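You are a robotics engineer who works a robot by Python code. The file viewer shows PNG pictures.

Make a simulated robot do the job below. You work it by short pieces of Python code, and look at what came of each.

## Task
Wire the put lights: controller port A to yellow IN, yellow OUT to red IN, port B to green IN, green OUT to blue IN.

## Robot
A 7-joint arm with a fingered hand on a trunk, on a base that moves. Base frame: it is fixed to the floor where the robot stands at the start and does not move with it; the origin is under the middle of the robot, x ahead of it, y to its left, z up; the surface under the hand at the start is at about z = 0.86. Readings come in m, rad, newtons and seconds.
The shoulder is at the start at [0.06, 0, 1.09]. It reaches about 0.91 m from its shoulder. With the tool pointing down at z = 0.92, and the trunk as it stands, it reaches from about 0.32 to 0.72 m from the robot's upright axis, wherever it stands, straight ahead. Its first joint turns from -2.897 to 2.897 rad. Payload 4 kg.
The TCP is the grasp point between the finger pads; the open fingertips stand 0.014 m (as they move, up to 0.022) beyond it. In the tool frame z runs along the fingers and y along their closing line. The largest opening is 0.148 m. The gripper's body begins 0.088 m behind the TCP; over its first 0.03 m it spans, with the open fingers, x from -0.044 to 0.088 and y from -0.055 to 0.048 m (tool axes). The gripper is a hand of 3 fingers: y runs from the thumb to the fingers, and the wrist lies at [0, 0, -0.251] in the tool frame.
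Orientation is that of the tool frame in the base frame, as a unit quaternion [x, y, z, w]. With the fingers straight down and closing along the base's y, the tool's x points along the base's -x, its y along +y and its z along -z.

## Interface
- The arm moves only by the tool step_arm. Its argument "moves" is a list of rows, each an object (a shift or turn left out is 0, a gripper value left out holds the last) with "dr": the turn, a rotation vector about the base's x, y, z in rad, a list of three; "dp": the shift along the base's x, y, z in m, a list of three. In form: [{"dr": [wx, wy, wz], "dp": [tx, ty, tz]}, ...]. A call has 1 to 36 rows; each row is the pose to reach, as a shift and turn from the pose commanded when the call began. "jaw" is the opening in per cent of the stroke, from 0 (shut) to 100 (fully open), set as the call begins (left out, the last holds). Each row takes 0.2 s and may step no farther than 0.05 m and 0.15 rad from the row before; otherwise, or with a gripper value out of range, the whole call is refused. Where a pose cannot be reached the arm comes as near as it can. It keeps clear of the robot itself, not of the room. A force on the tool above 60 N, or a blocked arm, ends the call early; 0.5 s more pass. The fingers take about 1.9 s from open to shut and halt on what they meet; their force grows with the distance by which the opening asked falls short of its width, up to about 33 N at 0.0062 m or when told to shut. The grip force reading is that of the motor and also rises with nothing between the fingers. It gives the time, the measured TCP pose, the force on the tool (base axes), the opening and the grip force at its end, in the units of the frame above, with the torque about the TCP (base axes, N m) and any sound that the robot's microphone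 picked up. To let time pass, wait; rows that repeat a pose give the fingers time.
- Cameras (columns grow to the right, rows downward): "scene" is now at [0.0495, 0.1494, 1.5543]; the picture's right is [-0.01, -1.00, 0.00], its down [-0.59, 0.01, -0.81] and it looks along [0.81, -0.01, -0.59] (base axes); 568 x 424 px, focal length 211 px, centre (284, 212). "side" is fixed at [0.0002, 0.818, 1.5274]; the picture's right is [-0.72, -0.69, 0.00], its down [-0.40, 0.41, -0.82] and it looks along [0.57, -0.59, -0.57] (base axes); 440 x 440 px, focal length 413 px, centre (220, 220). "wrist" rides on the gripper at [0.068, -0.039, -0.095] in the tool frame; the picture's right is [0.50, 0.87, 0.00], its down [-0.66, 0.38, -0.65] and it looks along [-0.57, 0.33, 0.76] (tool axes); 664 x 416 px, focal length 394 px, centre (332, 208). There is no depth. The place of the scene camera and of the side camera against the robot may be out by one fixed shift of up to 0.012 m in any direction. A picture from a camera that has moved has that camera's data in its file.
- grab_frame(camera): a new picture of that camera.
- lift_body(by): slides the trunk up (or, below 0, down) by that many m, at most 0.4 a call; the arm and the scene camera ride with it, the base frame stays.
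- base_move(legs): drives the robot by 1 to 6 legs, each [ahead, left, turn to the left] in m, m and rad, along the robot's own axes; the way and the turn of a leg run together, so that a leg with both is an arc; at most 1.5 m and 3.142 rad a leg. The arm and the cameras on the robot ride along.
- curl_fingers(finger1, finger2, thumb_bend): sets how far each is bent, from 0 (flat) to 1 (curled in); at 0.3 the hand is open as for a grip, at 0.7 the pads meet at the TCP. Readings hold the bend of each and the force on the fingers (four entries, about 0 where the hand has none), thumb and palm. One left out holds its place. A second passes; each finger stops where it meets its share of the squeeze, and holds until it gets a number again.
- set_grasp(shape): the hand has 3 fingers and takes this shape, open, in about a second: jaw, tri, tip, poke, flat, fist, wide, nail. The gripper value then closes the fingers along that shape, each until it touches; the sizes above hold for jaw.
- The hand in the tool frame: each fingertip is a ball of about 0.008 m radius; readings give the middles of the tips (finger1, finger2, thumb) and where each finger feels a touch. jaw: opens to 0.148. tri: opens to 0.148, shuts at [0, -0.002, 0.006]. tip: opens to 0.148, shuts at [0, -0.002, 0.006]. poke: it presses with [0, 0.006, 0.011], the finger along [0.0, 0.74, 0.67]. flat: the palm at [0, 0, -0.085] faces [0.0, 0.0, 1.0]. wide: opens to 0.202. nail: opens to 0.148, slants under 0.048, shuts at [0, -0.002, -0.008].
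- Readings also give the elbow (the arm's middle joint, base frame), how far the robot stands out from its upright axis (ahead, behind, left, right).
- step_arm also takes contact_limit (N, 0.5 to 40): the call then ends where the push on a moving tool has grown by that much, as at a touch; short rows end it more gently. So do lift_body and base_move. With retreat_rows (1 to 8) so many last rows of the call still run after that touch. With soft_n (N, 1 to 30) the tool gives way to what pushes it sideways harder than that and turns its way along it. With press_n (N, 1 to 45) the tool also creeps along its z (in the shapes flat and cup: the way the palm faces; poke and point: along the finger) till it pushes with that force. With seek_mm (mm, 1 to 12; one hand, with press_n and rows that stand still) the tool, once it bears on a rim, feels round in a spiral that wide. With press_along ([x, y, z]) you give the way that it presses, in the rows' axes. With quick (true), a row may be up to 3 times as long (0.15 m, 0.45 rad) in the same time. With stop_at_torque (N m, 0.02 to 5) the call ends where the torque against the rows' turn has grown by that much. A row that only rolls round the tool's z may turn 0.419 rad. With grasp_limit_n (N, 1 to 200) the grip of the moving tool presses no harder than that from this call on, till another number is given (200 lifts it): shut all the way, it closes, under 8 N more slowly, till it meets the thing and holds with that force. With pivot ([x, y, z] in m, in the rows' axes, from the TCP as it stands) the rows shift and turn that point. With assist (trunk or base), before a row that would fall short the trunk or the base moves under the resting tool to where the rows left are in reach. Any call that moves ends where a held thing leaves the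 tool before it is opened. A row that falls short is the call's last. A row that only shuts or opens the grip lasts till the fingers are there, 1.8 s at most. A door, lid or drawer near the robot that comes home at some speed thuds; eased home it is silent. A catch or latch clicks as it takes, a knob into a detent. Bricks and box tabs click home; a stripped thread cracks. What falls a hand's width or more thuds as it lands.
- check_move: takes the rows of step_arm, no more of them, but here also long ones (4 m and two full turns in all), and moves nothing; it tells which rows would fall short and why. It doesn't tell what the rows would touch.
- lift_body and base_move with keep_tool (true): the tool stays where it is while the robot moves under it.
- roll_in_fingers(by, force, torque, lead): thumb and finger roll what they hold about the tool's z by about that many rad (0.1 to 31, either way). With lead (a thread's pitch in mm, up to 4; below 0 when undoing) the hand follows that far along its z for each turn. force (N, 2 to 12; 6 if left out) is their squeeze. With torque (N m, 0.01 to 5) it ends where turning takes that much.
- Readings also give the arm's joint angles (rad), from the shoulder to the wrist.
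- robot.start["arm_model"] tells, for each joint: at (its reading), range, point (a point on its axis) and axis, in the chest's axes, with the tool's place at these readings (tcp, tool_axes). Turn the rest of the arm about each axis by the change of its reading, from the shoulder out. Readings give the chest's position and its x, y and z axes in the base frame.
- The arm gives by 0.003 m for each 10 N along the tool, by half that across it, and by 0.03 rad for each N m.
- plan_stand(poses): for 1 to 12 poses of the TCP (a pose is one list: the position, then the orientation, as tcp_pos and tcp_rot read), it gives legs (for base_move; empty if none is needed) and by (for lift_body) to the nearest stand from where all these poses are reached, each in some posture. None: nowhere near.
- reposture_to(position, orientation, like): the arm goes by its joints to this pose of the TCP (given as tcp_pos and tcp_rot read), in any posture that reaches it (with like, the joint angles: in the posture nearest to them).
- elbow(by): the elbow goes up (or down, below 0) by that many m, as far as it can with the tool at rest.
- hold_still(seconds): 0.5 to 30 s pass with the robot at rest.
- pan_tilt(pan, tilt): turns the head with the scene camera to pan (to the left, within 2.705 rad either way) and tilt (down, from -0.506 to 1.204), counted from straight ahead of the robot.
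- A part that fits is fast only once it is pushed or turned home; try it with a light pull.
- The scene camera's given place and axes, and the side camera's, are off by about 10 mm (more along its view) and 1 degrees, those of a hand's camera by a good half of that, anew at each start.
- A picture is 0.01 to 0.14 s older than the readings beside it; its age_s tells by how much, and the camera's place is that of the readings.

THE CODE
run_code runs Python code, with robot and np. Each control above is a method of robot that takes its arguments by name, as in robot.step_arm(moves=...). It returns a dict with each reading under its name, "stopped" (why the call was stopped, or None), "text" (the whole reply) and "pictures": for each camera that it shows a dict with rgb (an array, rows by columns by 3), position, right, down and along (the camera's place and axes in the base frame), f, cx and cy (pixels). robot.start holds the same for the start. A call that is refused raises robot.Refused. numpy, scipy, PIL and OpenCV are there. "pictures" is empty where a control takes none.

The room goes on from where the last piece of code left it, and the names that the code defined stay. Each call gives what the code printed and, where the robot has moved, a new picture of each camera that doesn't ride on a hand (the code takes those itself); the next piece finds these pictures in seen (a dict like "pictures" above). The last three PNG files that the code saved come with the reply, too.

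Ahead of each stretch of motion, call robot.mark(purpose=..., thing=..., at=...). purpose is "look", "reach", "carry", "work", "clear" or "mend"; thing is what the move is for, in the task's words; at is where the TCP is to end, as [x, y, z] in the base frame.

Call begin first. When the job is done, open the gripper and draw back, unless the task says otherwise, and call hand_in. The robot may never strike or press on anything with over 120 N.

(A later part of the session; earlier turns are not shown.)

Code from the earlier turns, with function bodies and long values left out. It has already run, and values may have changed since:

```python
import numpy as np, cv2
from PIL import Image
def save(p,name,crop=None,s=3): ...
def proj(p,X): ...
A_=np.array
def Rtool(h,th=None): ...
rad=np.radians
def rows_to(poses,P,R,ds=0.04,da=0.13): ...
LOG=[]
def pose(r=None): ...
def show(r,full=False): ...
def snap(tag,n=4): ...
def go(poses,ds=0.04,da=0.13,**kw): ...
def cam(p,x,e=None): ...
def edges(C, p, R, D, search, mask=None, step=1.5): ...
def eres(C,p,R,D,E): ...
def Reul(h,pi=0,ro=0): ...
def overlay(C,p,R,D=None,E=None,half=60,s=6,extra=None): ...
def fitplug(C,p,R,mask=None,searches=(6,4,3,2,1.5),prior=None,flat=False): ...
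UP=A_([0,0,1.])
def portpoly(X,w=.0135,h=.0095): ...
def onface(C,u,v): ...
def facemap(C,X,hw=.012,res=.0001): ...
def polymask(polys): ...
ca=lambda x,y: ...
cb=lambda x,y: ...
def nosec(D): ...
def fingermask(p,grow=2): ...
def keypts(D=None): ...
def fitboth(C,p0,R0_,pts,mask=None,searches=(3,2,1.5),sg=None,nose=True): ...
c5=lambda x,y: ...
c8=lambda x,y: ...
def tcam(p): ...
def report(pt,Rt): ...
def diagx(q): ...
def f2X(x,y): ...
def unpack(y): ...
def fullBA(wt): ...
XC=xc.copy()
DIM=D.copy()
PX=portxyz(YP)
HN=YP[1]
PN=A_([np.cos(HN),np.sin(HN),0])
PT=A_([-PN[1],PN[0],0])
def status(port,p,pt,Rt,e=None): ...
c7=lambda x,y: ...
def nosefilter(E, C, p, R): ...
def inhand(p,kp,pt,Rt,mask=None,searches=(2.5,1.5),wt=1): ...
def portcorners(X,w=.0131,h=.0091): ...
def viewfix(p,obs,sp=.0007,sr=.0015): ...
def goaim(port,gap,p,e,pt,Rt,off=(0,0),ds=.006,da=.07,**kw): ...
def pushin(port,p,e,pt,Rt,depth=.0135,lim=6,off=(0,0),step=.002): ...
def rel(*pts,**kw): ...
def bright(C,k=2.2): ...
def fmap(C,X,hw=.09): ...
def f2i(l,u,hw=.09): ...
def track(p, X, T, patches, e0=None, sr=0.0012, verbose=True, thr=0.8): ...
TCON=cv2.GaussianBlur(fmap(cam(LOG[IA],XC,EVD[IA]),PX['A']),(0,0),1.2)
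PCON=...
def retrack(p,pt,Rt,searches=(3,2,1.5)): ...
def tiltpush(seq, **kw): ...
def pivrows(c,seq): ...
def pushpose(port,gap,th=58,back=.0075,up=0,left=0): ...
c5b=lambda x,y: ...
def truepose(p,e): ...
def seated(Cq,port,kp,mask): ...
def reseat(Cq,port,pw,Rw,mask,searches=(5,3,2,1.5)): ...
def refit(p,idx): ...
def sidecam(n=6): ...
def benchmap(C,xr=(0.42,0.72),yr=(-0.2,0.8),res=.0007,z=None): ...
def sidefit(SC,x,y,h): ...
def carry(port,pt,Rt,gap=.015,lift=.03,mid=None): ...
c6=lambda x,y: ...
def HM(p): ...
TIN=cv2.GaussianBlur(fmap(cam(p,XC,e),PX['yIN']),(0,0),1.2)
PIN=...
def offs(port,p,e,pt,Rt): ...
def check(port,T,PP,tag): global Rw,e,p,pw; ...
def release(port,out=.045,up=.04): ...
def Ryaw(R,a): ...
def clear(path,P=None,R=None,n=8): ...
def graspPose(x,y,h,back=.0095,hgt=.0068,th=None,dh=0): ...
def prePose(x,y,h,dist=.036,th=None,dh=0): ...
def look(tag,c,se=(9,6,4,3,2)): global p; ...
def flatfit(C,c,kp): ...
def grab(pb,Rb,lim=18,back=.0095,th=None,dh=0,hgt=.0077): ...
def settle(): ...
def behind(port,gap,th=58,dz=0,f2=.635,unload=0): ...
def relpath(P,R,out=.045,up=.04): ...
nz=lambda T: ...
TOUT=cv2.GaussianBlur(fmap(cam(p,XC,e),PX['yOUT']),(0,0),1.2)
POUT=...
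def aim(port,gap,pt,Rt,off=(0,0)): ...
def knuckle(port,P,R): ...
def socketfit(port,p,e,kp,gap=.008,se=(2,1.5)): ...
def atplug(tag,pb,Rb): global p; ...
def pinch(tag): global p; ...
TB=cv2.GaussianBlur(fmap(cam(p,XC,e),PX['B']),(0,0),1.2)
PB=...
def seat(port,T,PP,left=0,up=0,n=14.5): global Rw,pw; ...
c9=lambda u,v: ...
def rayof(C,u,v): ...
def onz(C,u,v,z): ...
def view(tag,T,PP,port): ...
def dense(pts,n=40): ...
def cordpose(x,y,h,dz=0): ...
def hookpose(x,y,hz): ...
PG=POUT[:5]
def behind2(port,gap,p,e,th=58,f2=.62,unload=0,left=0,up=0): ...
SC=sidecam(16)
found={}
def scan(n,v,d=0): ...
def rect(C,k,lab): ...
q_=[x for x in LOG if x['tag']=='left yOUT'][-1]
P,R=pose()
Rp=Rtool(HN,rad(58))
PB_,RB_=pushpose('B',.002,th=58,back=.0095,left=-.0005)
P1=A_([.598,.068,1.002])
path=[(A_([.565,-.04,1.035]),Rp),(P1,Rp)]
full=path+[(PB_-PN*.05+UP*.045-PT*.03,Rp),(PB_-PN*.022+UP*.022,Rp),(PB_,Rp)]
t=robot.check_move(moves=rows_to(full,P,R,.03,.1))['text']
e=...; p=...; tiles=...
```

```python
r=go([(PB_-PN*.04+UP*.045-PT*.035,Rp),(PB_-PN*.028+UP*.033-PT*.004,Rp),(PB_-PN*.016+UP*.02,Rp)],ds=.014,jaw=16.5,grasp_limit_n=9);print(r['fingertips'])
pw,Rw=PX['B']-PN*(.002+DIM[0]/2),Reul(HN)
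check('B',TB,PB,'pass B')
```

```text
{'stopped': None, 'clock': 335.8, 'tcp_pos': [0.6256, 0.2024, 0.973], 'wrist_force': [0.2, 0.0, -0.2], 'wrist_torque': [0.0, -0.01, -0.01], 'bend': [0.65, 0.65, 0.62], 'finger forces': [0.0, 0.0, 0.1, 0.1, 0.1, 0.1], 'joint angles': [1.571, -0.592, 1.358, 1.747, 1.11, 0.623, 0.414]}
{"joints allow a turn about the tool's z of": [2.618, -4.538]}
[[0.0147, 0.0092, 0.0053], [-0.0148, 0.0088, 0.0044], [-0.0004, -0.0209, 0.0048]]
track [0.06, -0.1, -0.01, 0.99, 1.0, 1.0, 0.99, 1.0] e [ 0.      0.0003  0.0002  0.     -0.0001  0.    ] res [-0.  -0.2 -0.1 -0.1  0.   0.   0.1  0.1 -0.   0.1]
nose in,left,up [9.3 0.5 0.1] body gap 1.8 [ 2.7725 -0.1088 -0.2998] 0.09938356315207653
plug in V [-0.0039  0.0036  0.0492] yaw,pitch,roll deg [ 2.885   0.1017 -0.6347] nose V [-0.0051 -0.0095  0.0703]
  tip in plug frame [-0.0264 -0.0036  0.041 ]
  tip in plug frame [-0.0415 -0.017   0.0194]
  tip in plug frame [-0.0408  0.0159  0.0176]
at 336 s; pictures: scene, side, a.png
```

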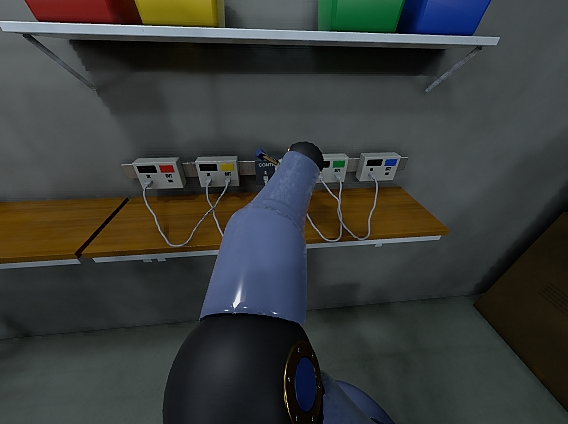

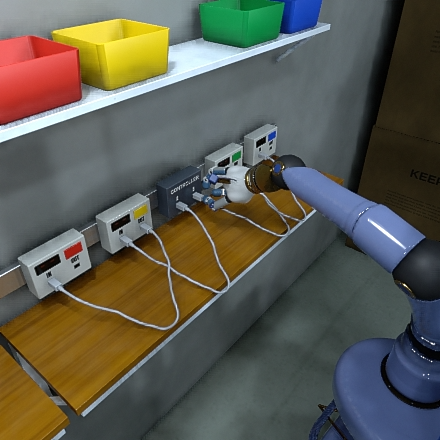

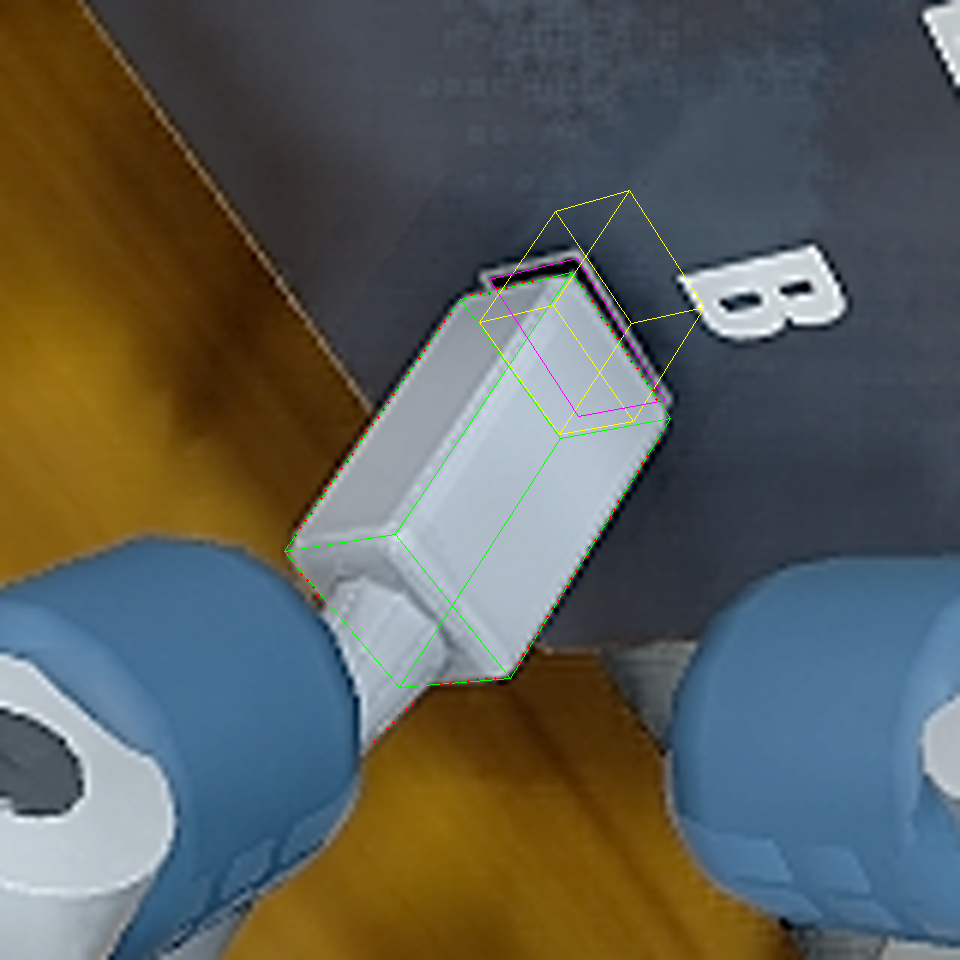

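```python
Pt_,Rt_=truepose(p,e);Pq,Rq=pushpose('B',.002,th=58,back=.0085,left=-.0008,up=.0005)
robot.mark(purpose="mend",thing="plug in controller port B (press flush)",at=(Pq+PN*.004).tolist())
r=robot.step_arm(moves=rows_to([(Pq-PN*.004+UP*.007,Rq),(Pq,Rq)],Pt_,Rt_,.007,.06),contact_limit=4);show(r)
check('B',TB,PB,'behind B2')
```

```text
{'stopped': None, 'clock': 337.4, 'tcp_pos': [0.6402, 0.2087, 0.9532], 'wrist_force': [-0.1, 0.0, -0.4], 'wrist_torque': [0.03, -0.02, 0.0], 'bend': [0.64, 0.64, 0.63], 'finger forces': [0.1, 0.0, 0.0, 0.0, 0.0, 0.1], 'joint angles': [1.644, -0.607, 1.445, 1.74, 1.155, 0.593, 0.375]}
{"joints allow a turn about the tool's z of": [2.618, -4.538]}
track [0.01, -0.12, 0.06, 0.99, 1.0, 1.0, 1.0, 0.99] e [-0.0004 -0.001   0.0002  0.0001 -0.0002 -0.0001] res [ 0.2 -0.4 -0.2 -0.1  0.   0.2  0.1  0.2 -0.1  0.2]
nose in,left,up [9.5 0.4 0. ] body gap 1.6 [ 2.7832 -0.5357 -0.5182] 0.12674753249982196
plug in V [ 0.0001 -0.0057  0.0267] yaw,pitch,roll deg [ 2.574  -0.8257 -0.2993] nose V [-0.0011 -0.0191  0.0475]
  tip in plug frame [-0.0097  0.0004  0.023 ]
  tip in plug frame [-0.0268 -0.0158 -0.0019]
  tip in plug frame [-0.0246  0.0193 -0.0017]
at 337 s; pictures: scene, side, a.png
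```

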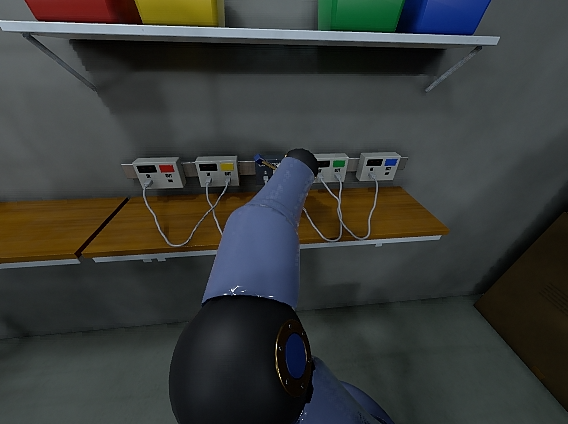

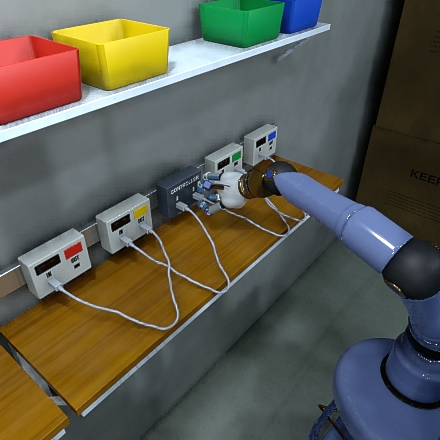

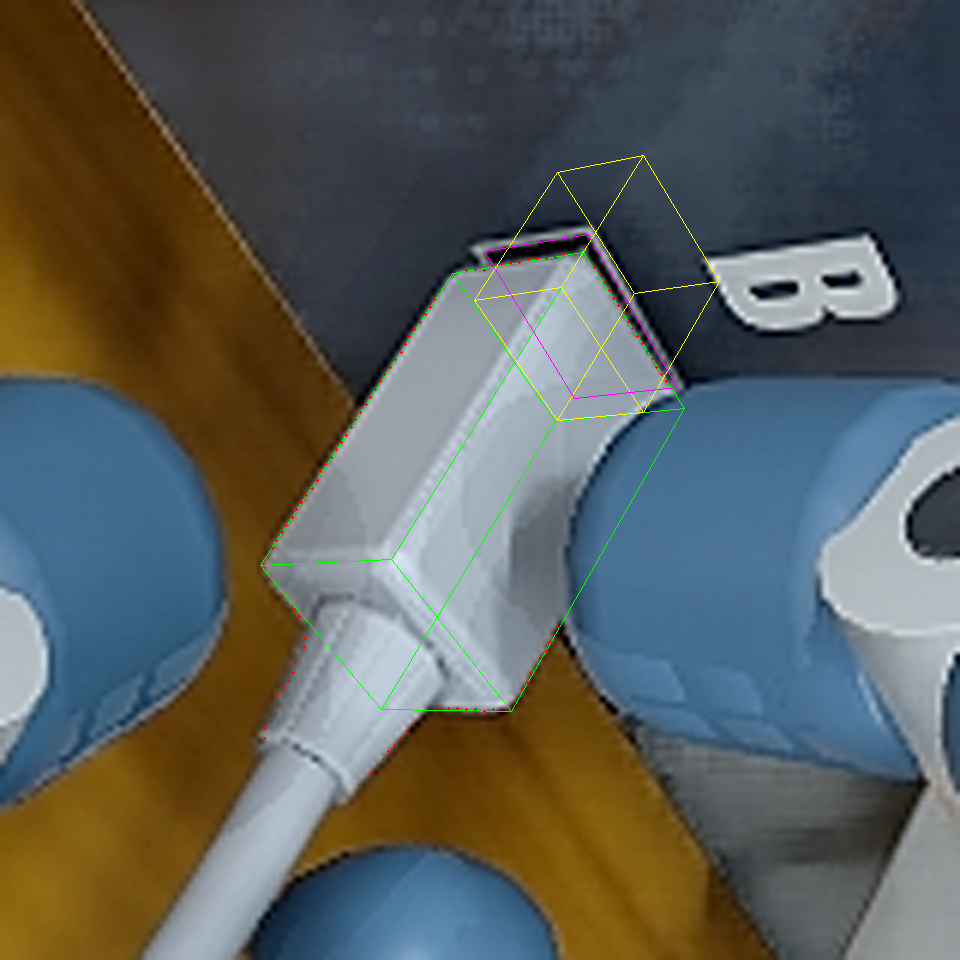

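```python
r=robot.curl_fingers(finger1=.668,finger2=0.695,thumb_bend=0.685);show(r);print(r['fingertips'])
r=rel(*[(a_,-.4,-.3) for a_ in np.linspace(1.5,13.5,6)],contact_limit=14);print(r['fingertips'],r.get('heard'))
pw,Rw=PX['B']-PN*(.0004+DIM[0]/2),Reul(HN+rad(1))
check('B',TB,PB,'seat B2')
```

```text
{'stopped': None, 'clock': 338.5, 'tcp_pos': [0.6401, 0.2085, 0.9533], 'wrist_force': [0.1, -0.3, 0.1], 'wrist_torque': [-0.04, -0.02, 0.0], 'bend': [0.66, 0.67, 0.68], 'finger forces': [0.0, 0.7, 0.0, 0.0, 0.0, 0.1], 'joint angles': [1.644, -0.607, 1.445, 1.742, 1.155, 0.593, 0.375]}
{'mean force': [-0.32, -0.16, -0.01], 'touch': [None, [-0.0083, -0.0003, 0.0073], None]}
[[0.0144, 0.0082, 0.0064], [-0.0112, 0.0067, 0.0065], [-0.0005, -0.0117, 0.0058]]
{'stopped': "stopped in row 6: the force on the tool changed by as much as was asked; the commanded pose now lies on the row's line, as far along as the tool got", 'clock': 340.7, 'tcp_pos': [0.646, 0.2091, 0.9554], 'wrist_force': [-7.9, -1.3, 1.8], 'wrist_torque': [0.01, 0.1, -0.02], 'bend': [0.66, 0.67, 0.68], 'finger forces': [0.0, 5.9, 0.1, 0.1, 4.7, 0.0], 'joint angles': [1.682, -0.613, 1.473, 1.71, 1.152, 0.607, 0.389]}
{'touch': [None, [-0.0073, 0.0033, 0.0121], [0.0002, -0.0079, 0.0104]], "joints allow a turn about the tool's z of": [2.618, -4.538], 'stopped in row 6': "the force on the tool changed by as much as was asked; the commanded pose now lies on the row's line, as far along as the tool got"}
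[[0.0144, 0.0082, 0.0064], [-0.0093, 0.0063, 0.0074], [-0.0005, -0.0117, 0.0058]] None
track [0.01, -0.07, 0.01, 0.93, 1.0, 0.99, 1.0, 0.97] e [-0.     -0.0005 -0.0006  0.0001  0.     -0.0001] res [ 0.1  0.1  0.1 -0.   0.1  0.   0.  -0.  -0.3 -0. ]
nose in,left,up [11.1  0.1 -0. ] body gap 0.0 [-0.5177  0.0567  0.137 ] 0.0641223806461726
plug in V [-0.0007 -0.0022  0.0234] yaw,pitch,roll deg [-0.7872 -0.2743  0.3192] nose V [-0.0004 -0.0155  0.0444]
  tip in plug frame [-0.0067 -0.0006  0.0212]
  tip in plug frame [-0.0172 -0.011   0.0026]
  tip in plug frame [-0.0195  0.0089  0.0022]
  touch [-0.0131 -0.0074  0.0003]
  touch [-0.0143  0.006   0.0018]
at 341 s; pictures: scene, side, a.png
```

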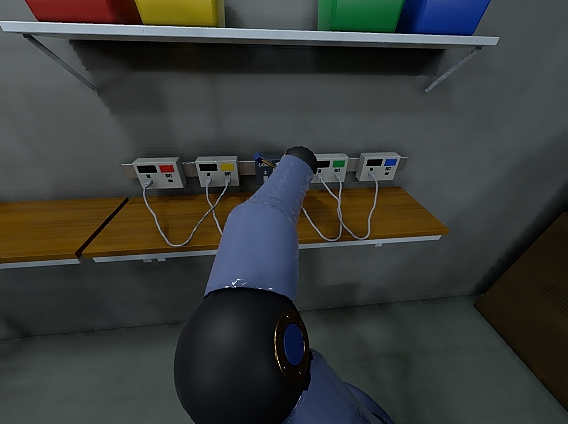

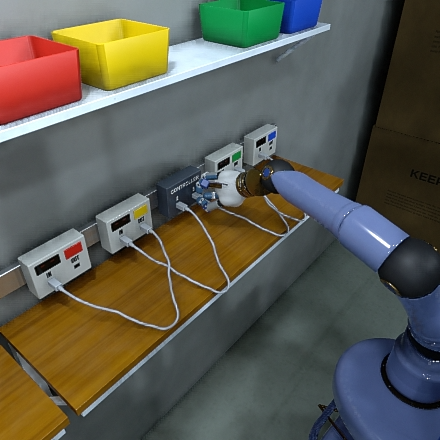

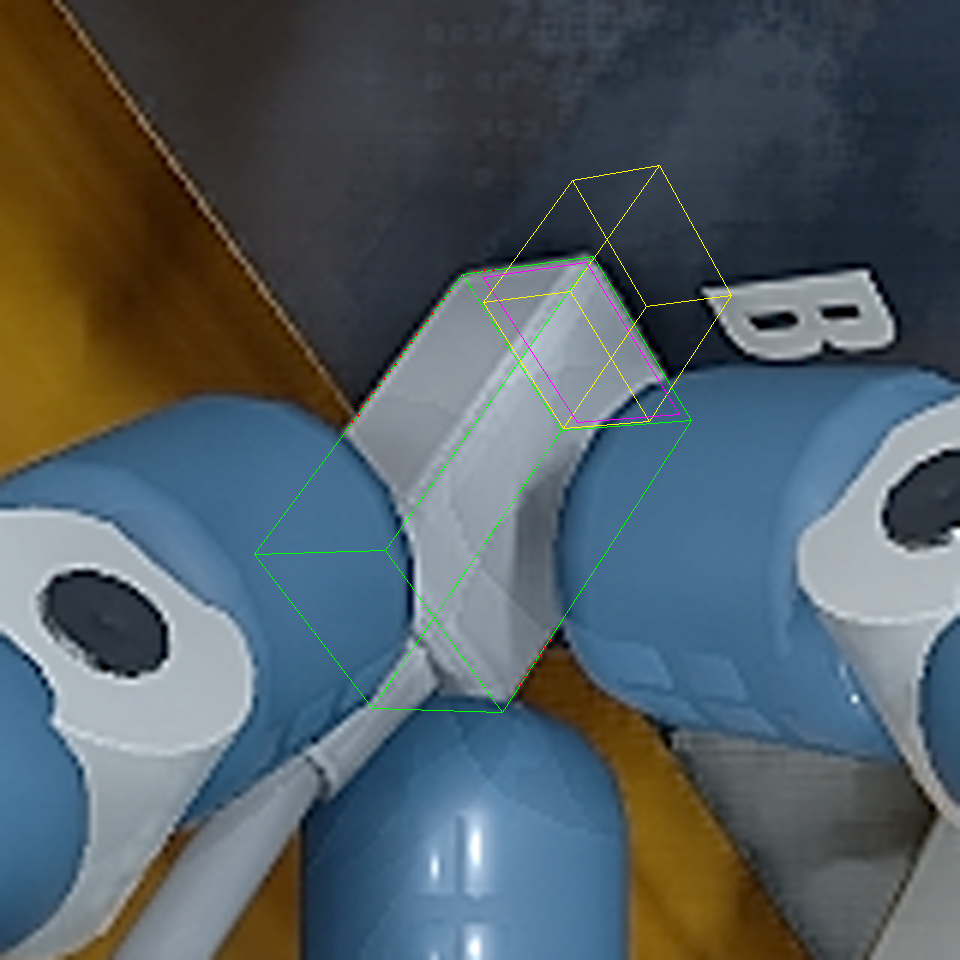

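```python
r=release('B',out=.045,up=.045)
check('B',TB,PB,'left B2')
P,R=pose();Pe=A_([.56,.13,1.07])
path=[(P-PN*.022+UP*.025-PT*.012,R),(Pe,R)]
t=robot.check_move(moves=rows_to(path,P,R,.014,.1))['text'];print(t[:300])
if t.startswith('every row'):
    robot.mark(purpose="clear",thing="put lights and cables",at=Pe.tolist())
    r=go(path,ds=.014,jaw=100,grasp_limit_n=200)
    SC=sidecam(16);save(SC,'b.png',(10,110,330,350),4)
    Image.fromarray(np.vstack([np.hstack([rect(C_,k,n) for k in('redIN','yIN','yOUT')]) for n,C_ in(('before',found['V']),('now',SC))]+[np.hstack([rect(C_,k,n) for k in('A','B','gIN')]) for n,C_ in(('before',found['V']),('now',SC))])).save('c.png')
```

```text
{'stopped': None, 'clock': 342.4, 'tcp_pos': [0.6059, 0.2058, 0.9995], 'wrist_force': [0.4, 0.7, -0.4], 'wrist_torque': [0.02, 0.01, -0.05], 'bend': [0.64, 0.63, 0.63], 'finger forces': [0.1, 0.1, 0.0, 0.0, 0.1, 0.0], 'joint angles': [1.496, -0.607, 1.241, 1.721, 1.052, 0.71, 0.466]}
{"joints allow a turn about the tool's z of": [2.618, -4.538]}
track [0.05, 0.03, -0.02, 0.99, 0.99, 0.99, 0.99, 0.99] e [ 0.0001 -0.0015  0.0004  0.     -0.0001 -0.0001] res [ 0.3 -0.2 -0.1 -0.   0.   0.1 -0.   0.2 -0.1  0. ]
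nose in,left,up [10.8  0.5  0. ] body gap 0.3 [ 0.0457 -0.1044  1.0548] 0.07557589715714105
plug in V [-0.0018  0.0147  0.0812] yaw,pitch,roll deg [-0.2532 -0.3372  1.2265] nose V [-0.0017  0.0014  0.1022]
  tip in plug frame [-0.0452 -0.0016  0.0693]
  tip in plug frame [-0.0614 -0.0197  0.0448]
  tip in plug frame [-0.0607  0.0157  0.0439]
every row is in reach
fingertips at the last pose, as now bent (base frame): [[0.574, 0.131, 1.082], [0.559, 0.111, 1.057], [0.557, 0.147, 1.057]]
{'stopped': None, 'clock': 344.6, 'tcp_pos': [0.5599, 0.1296, 1.0692], 'wrist_force': [-0.3, 0.5, -0.5], 'wrist_torque': [-0.01, -0.06, 0.01], 'bend': [0.3, 0.3, 0.3], 'finger forces': [0.0, 0.0, 0.0, 0.0, 0.0, 0.1], 'joint angles': [1.374, -0.52, 0.932, 1.674, 0.963, 0.904, 0.401]}
{"joints allow a turn about the tool's z of": [2.793, -4.014]}
at 345 s; pictures: scene, side, a.png, b.png, c.png
```

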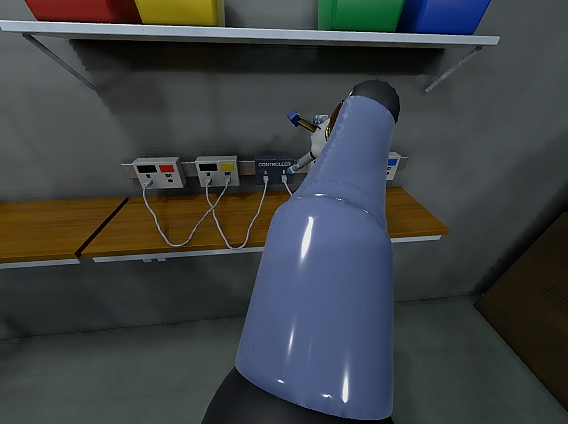

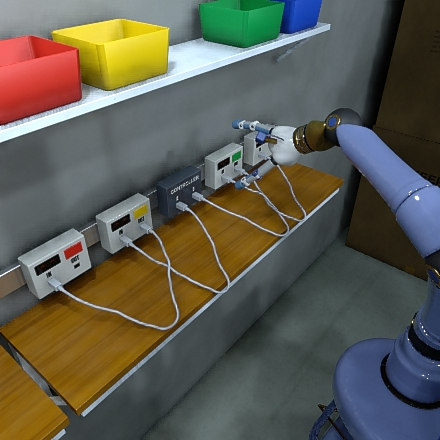

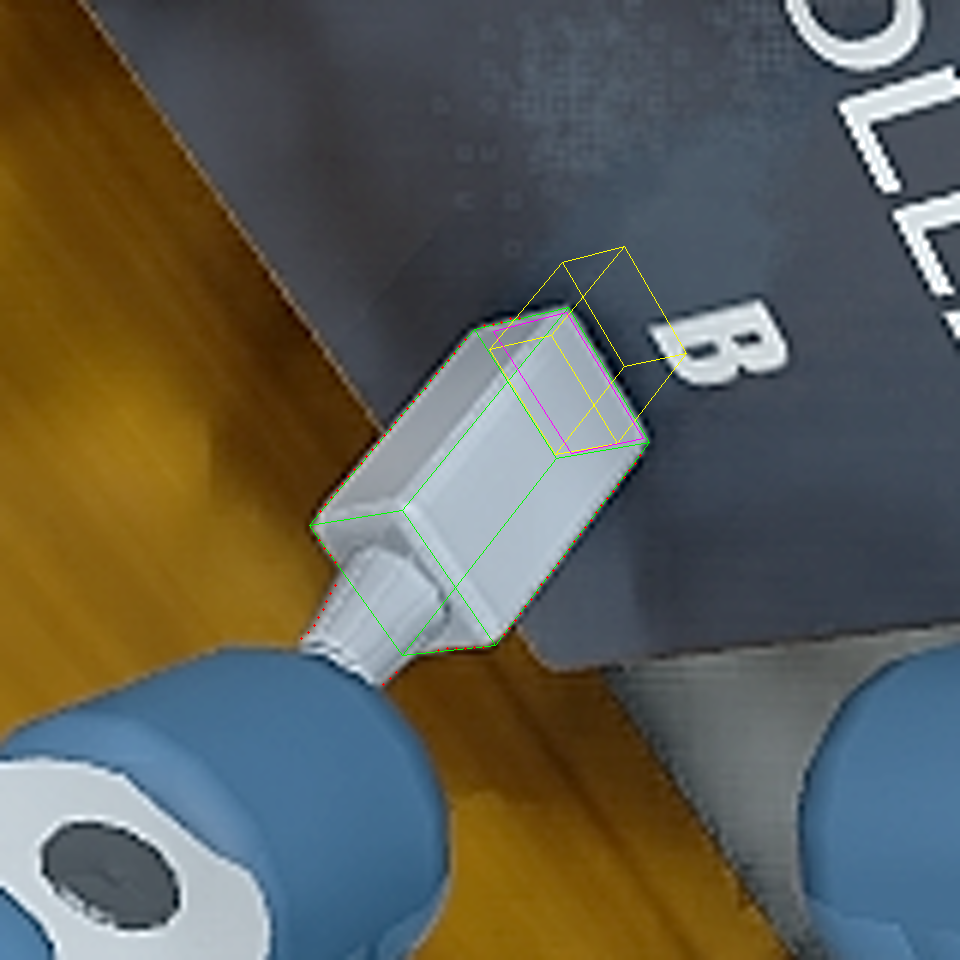

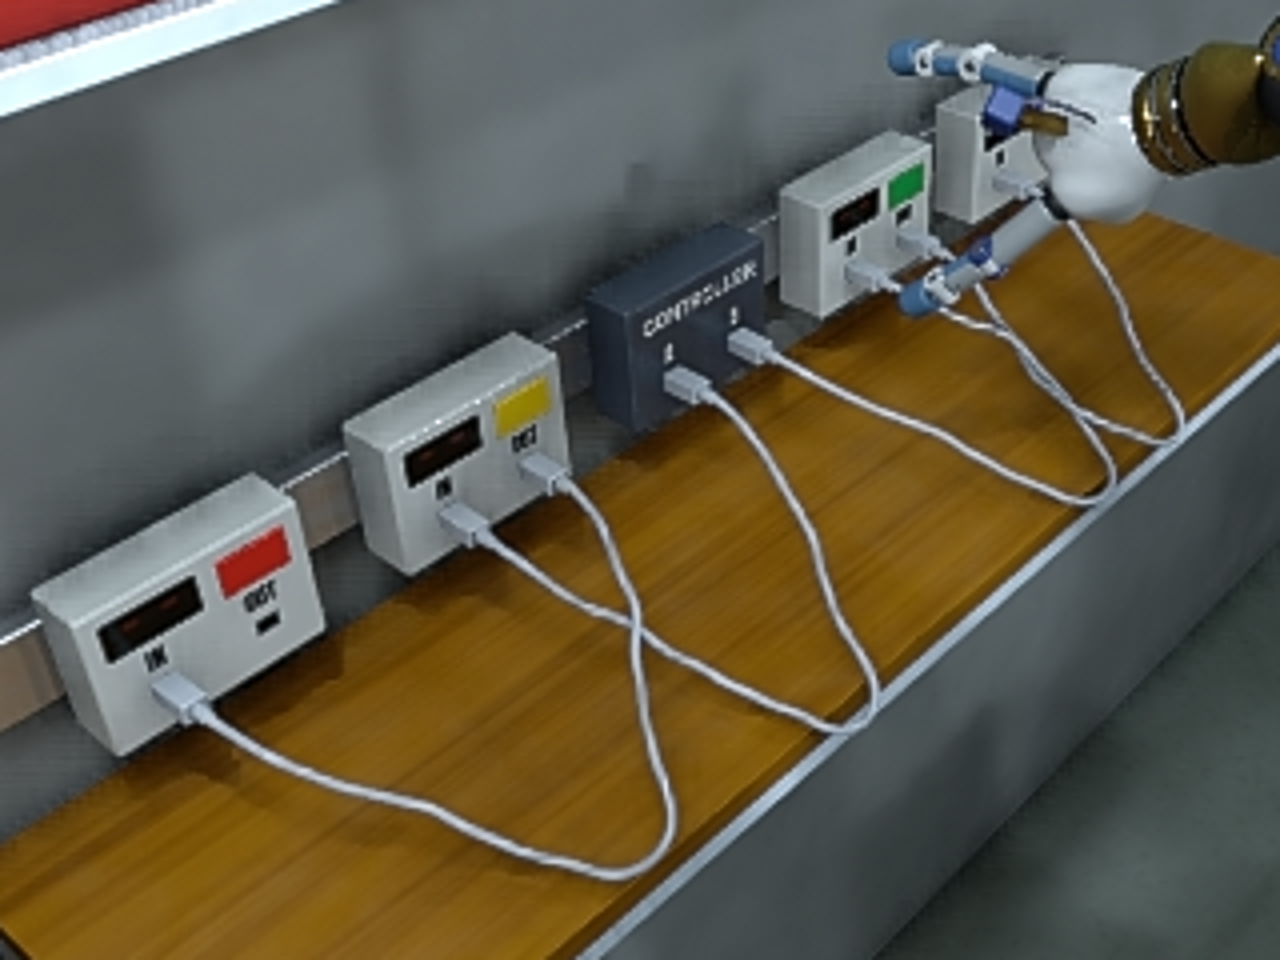

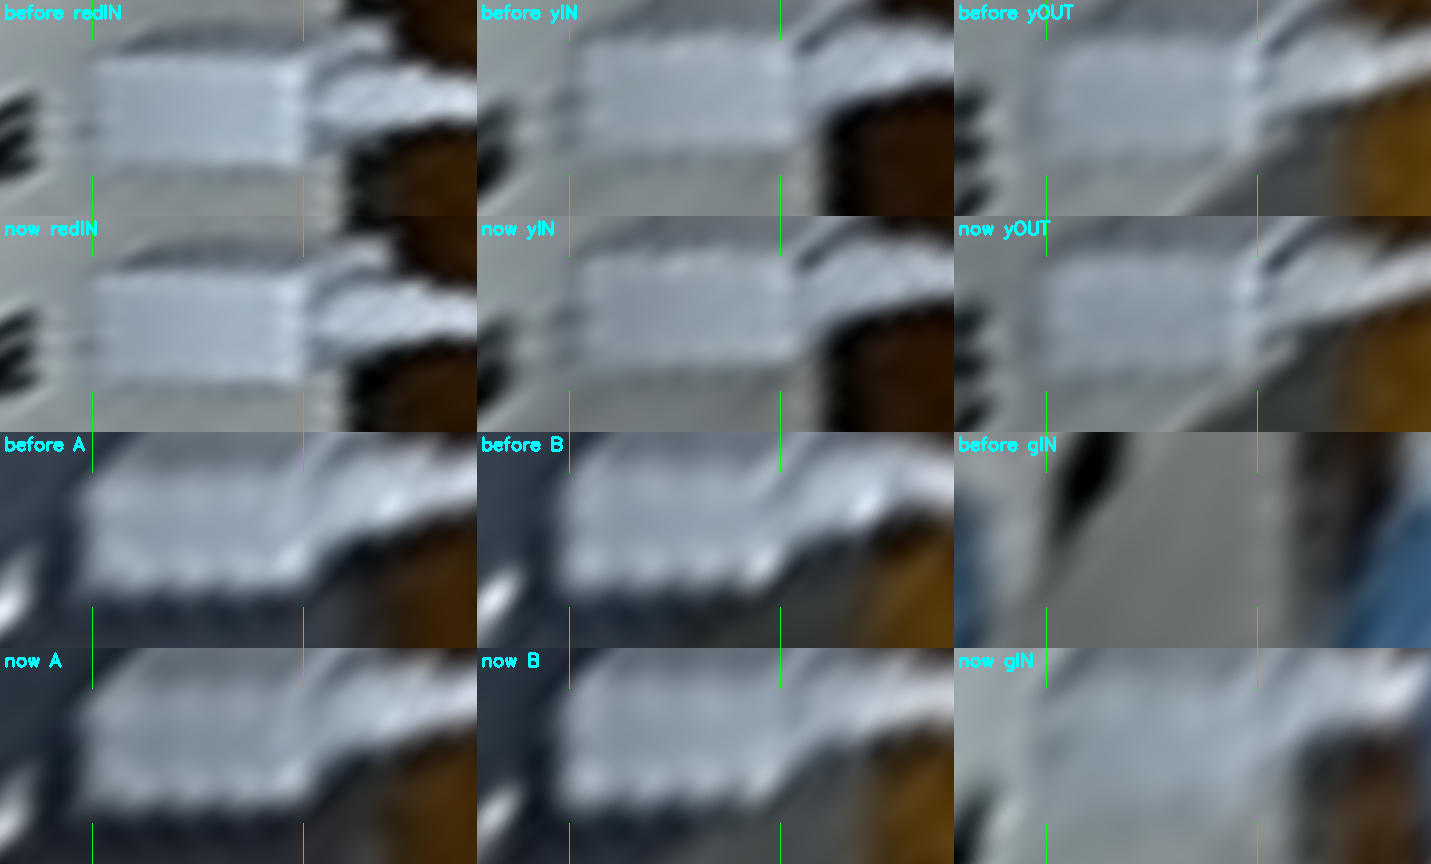

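Request:
hand_in()

```text
Handed in.
```

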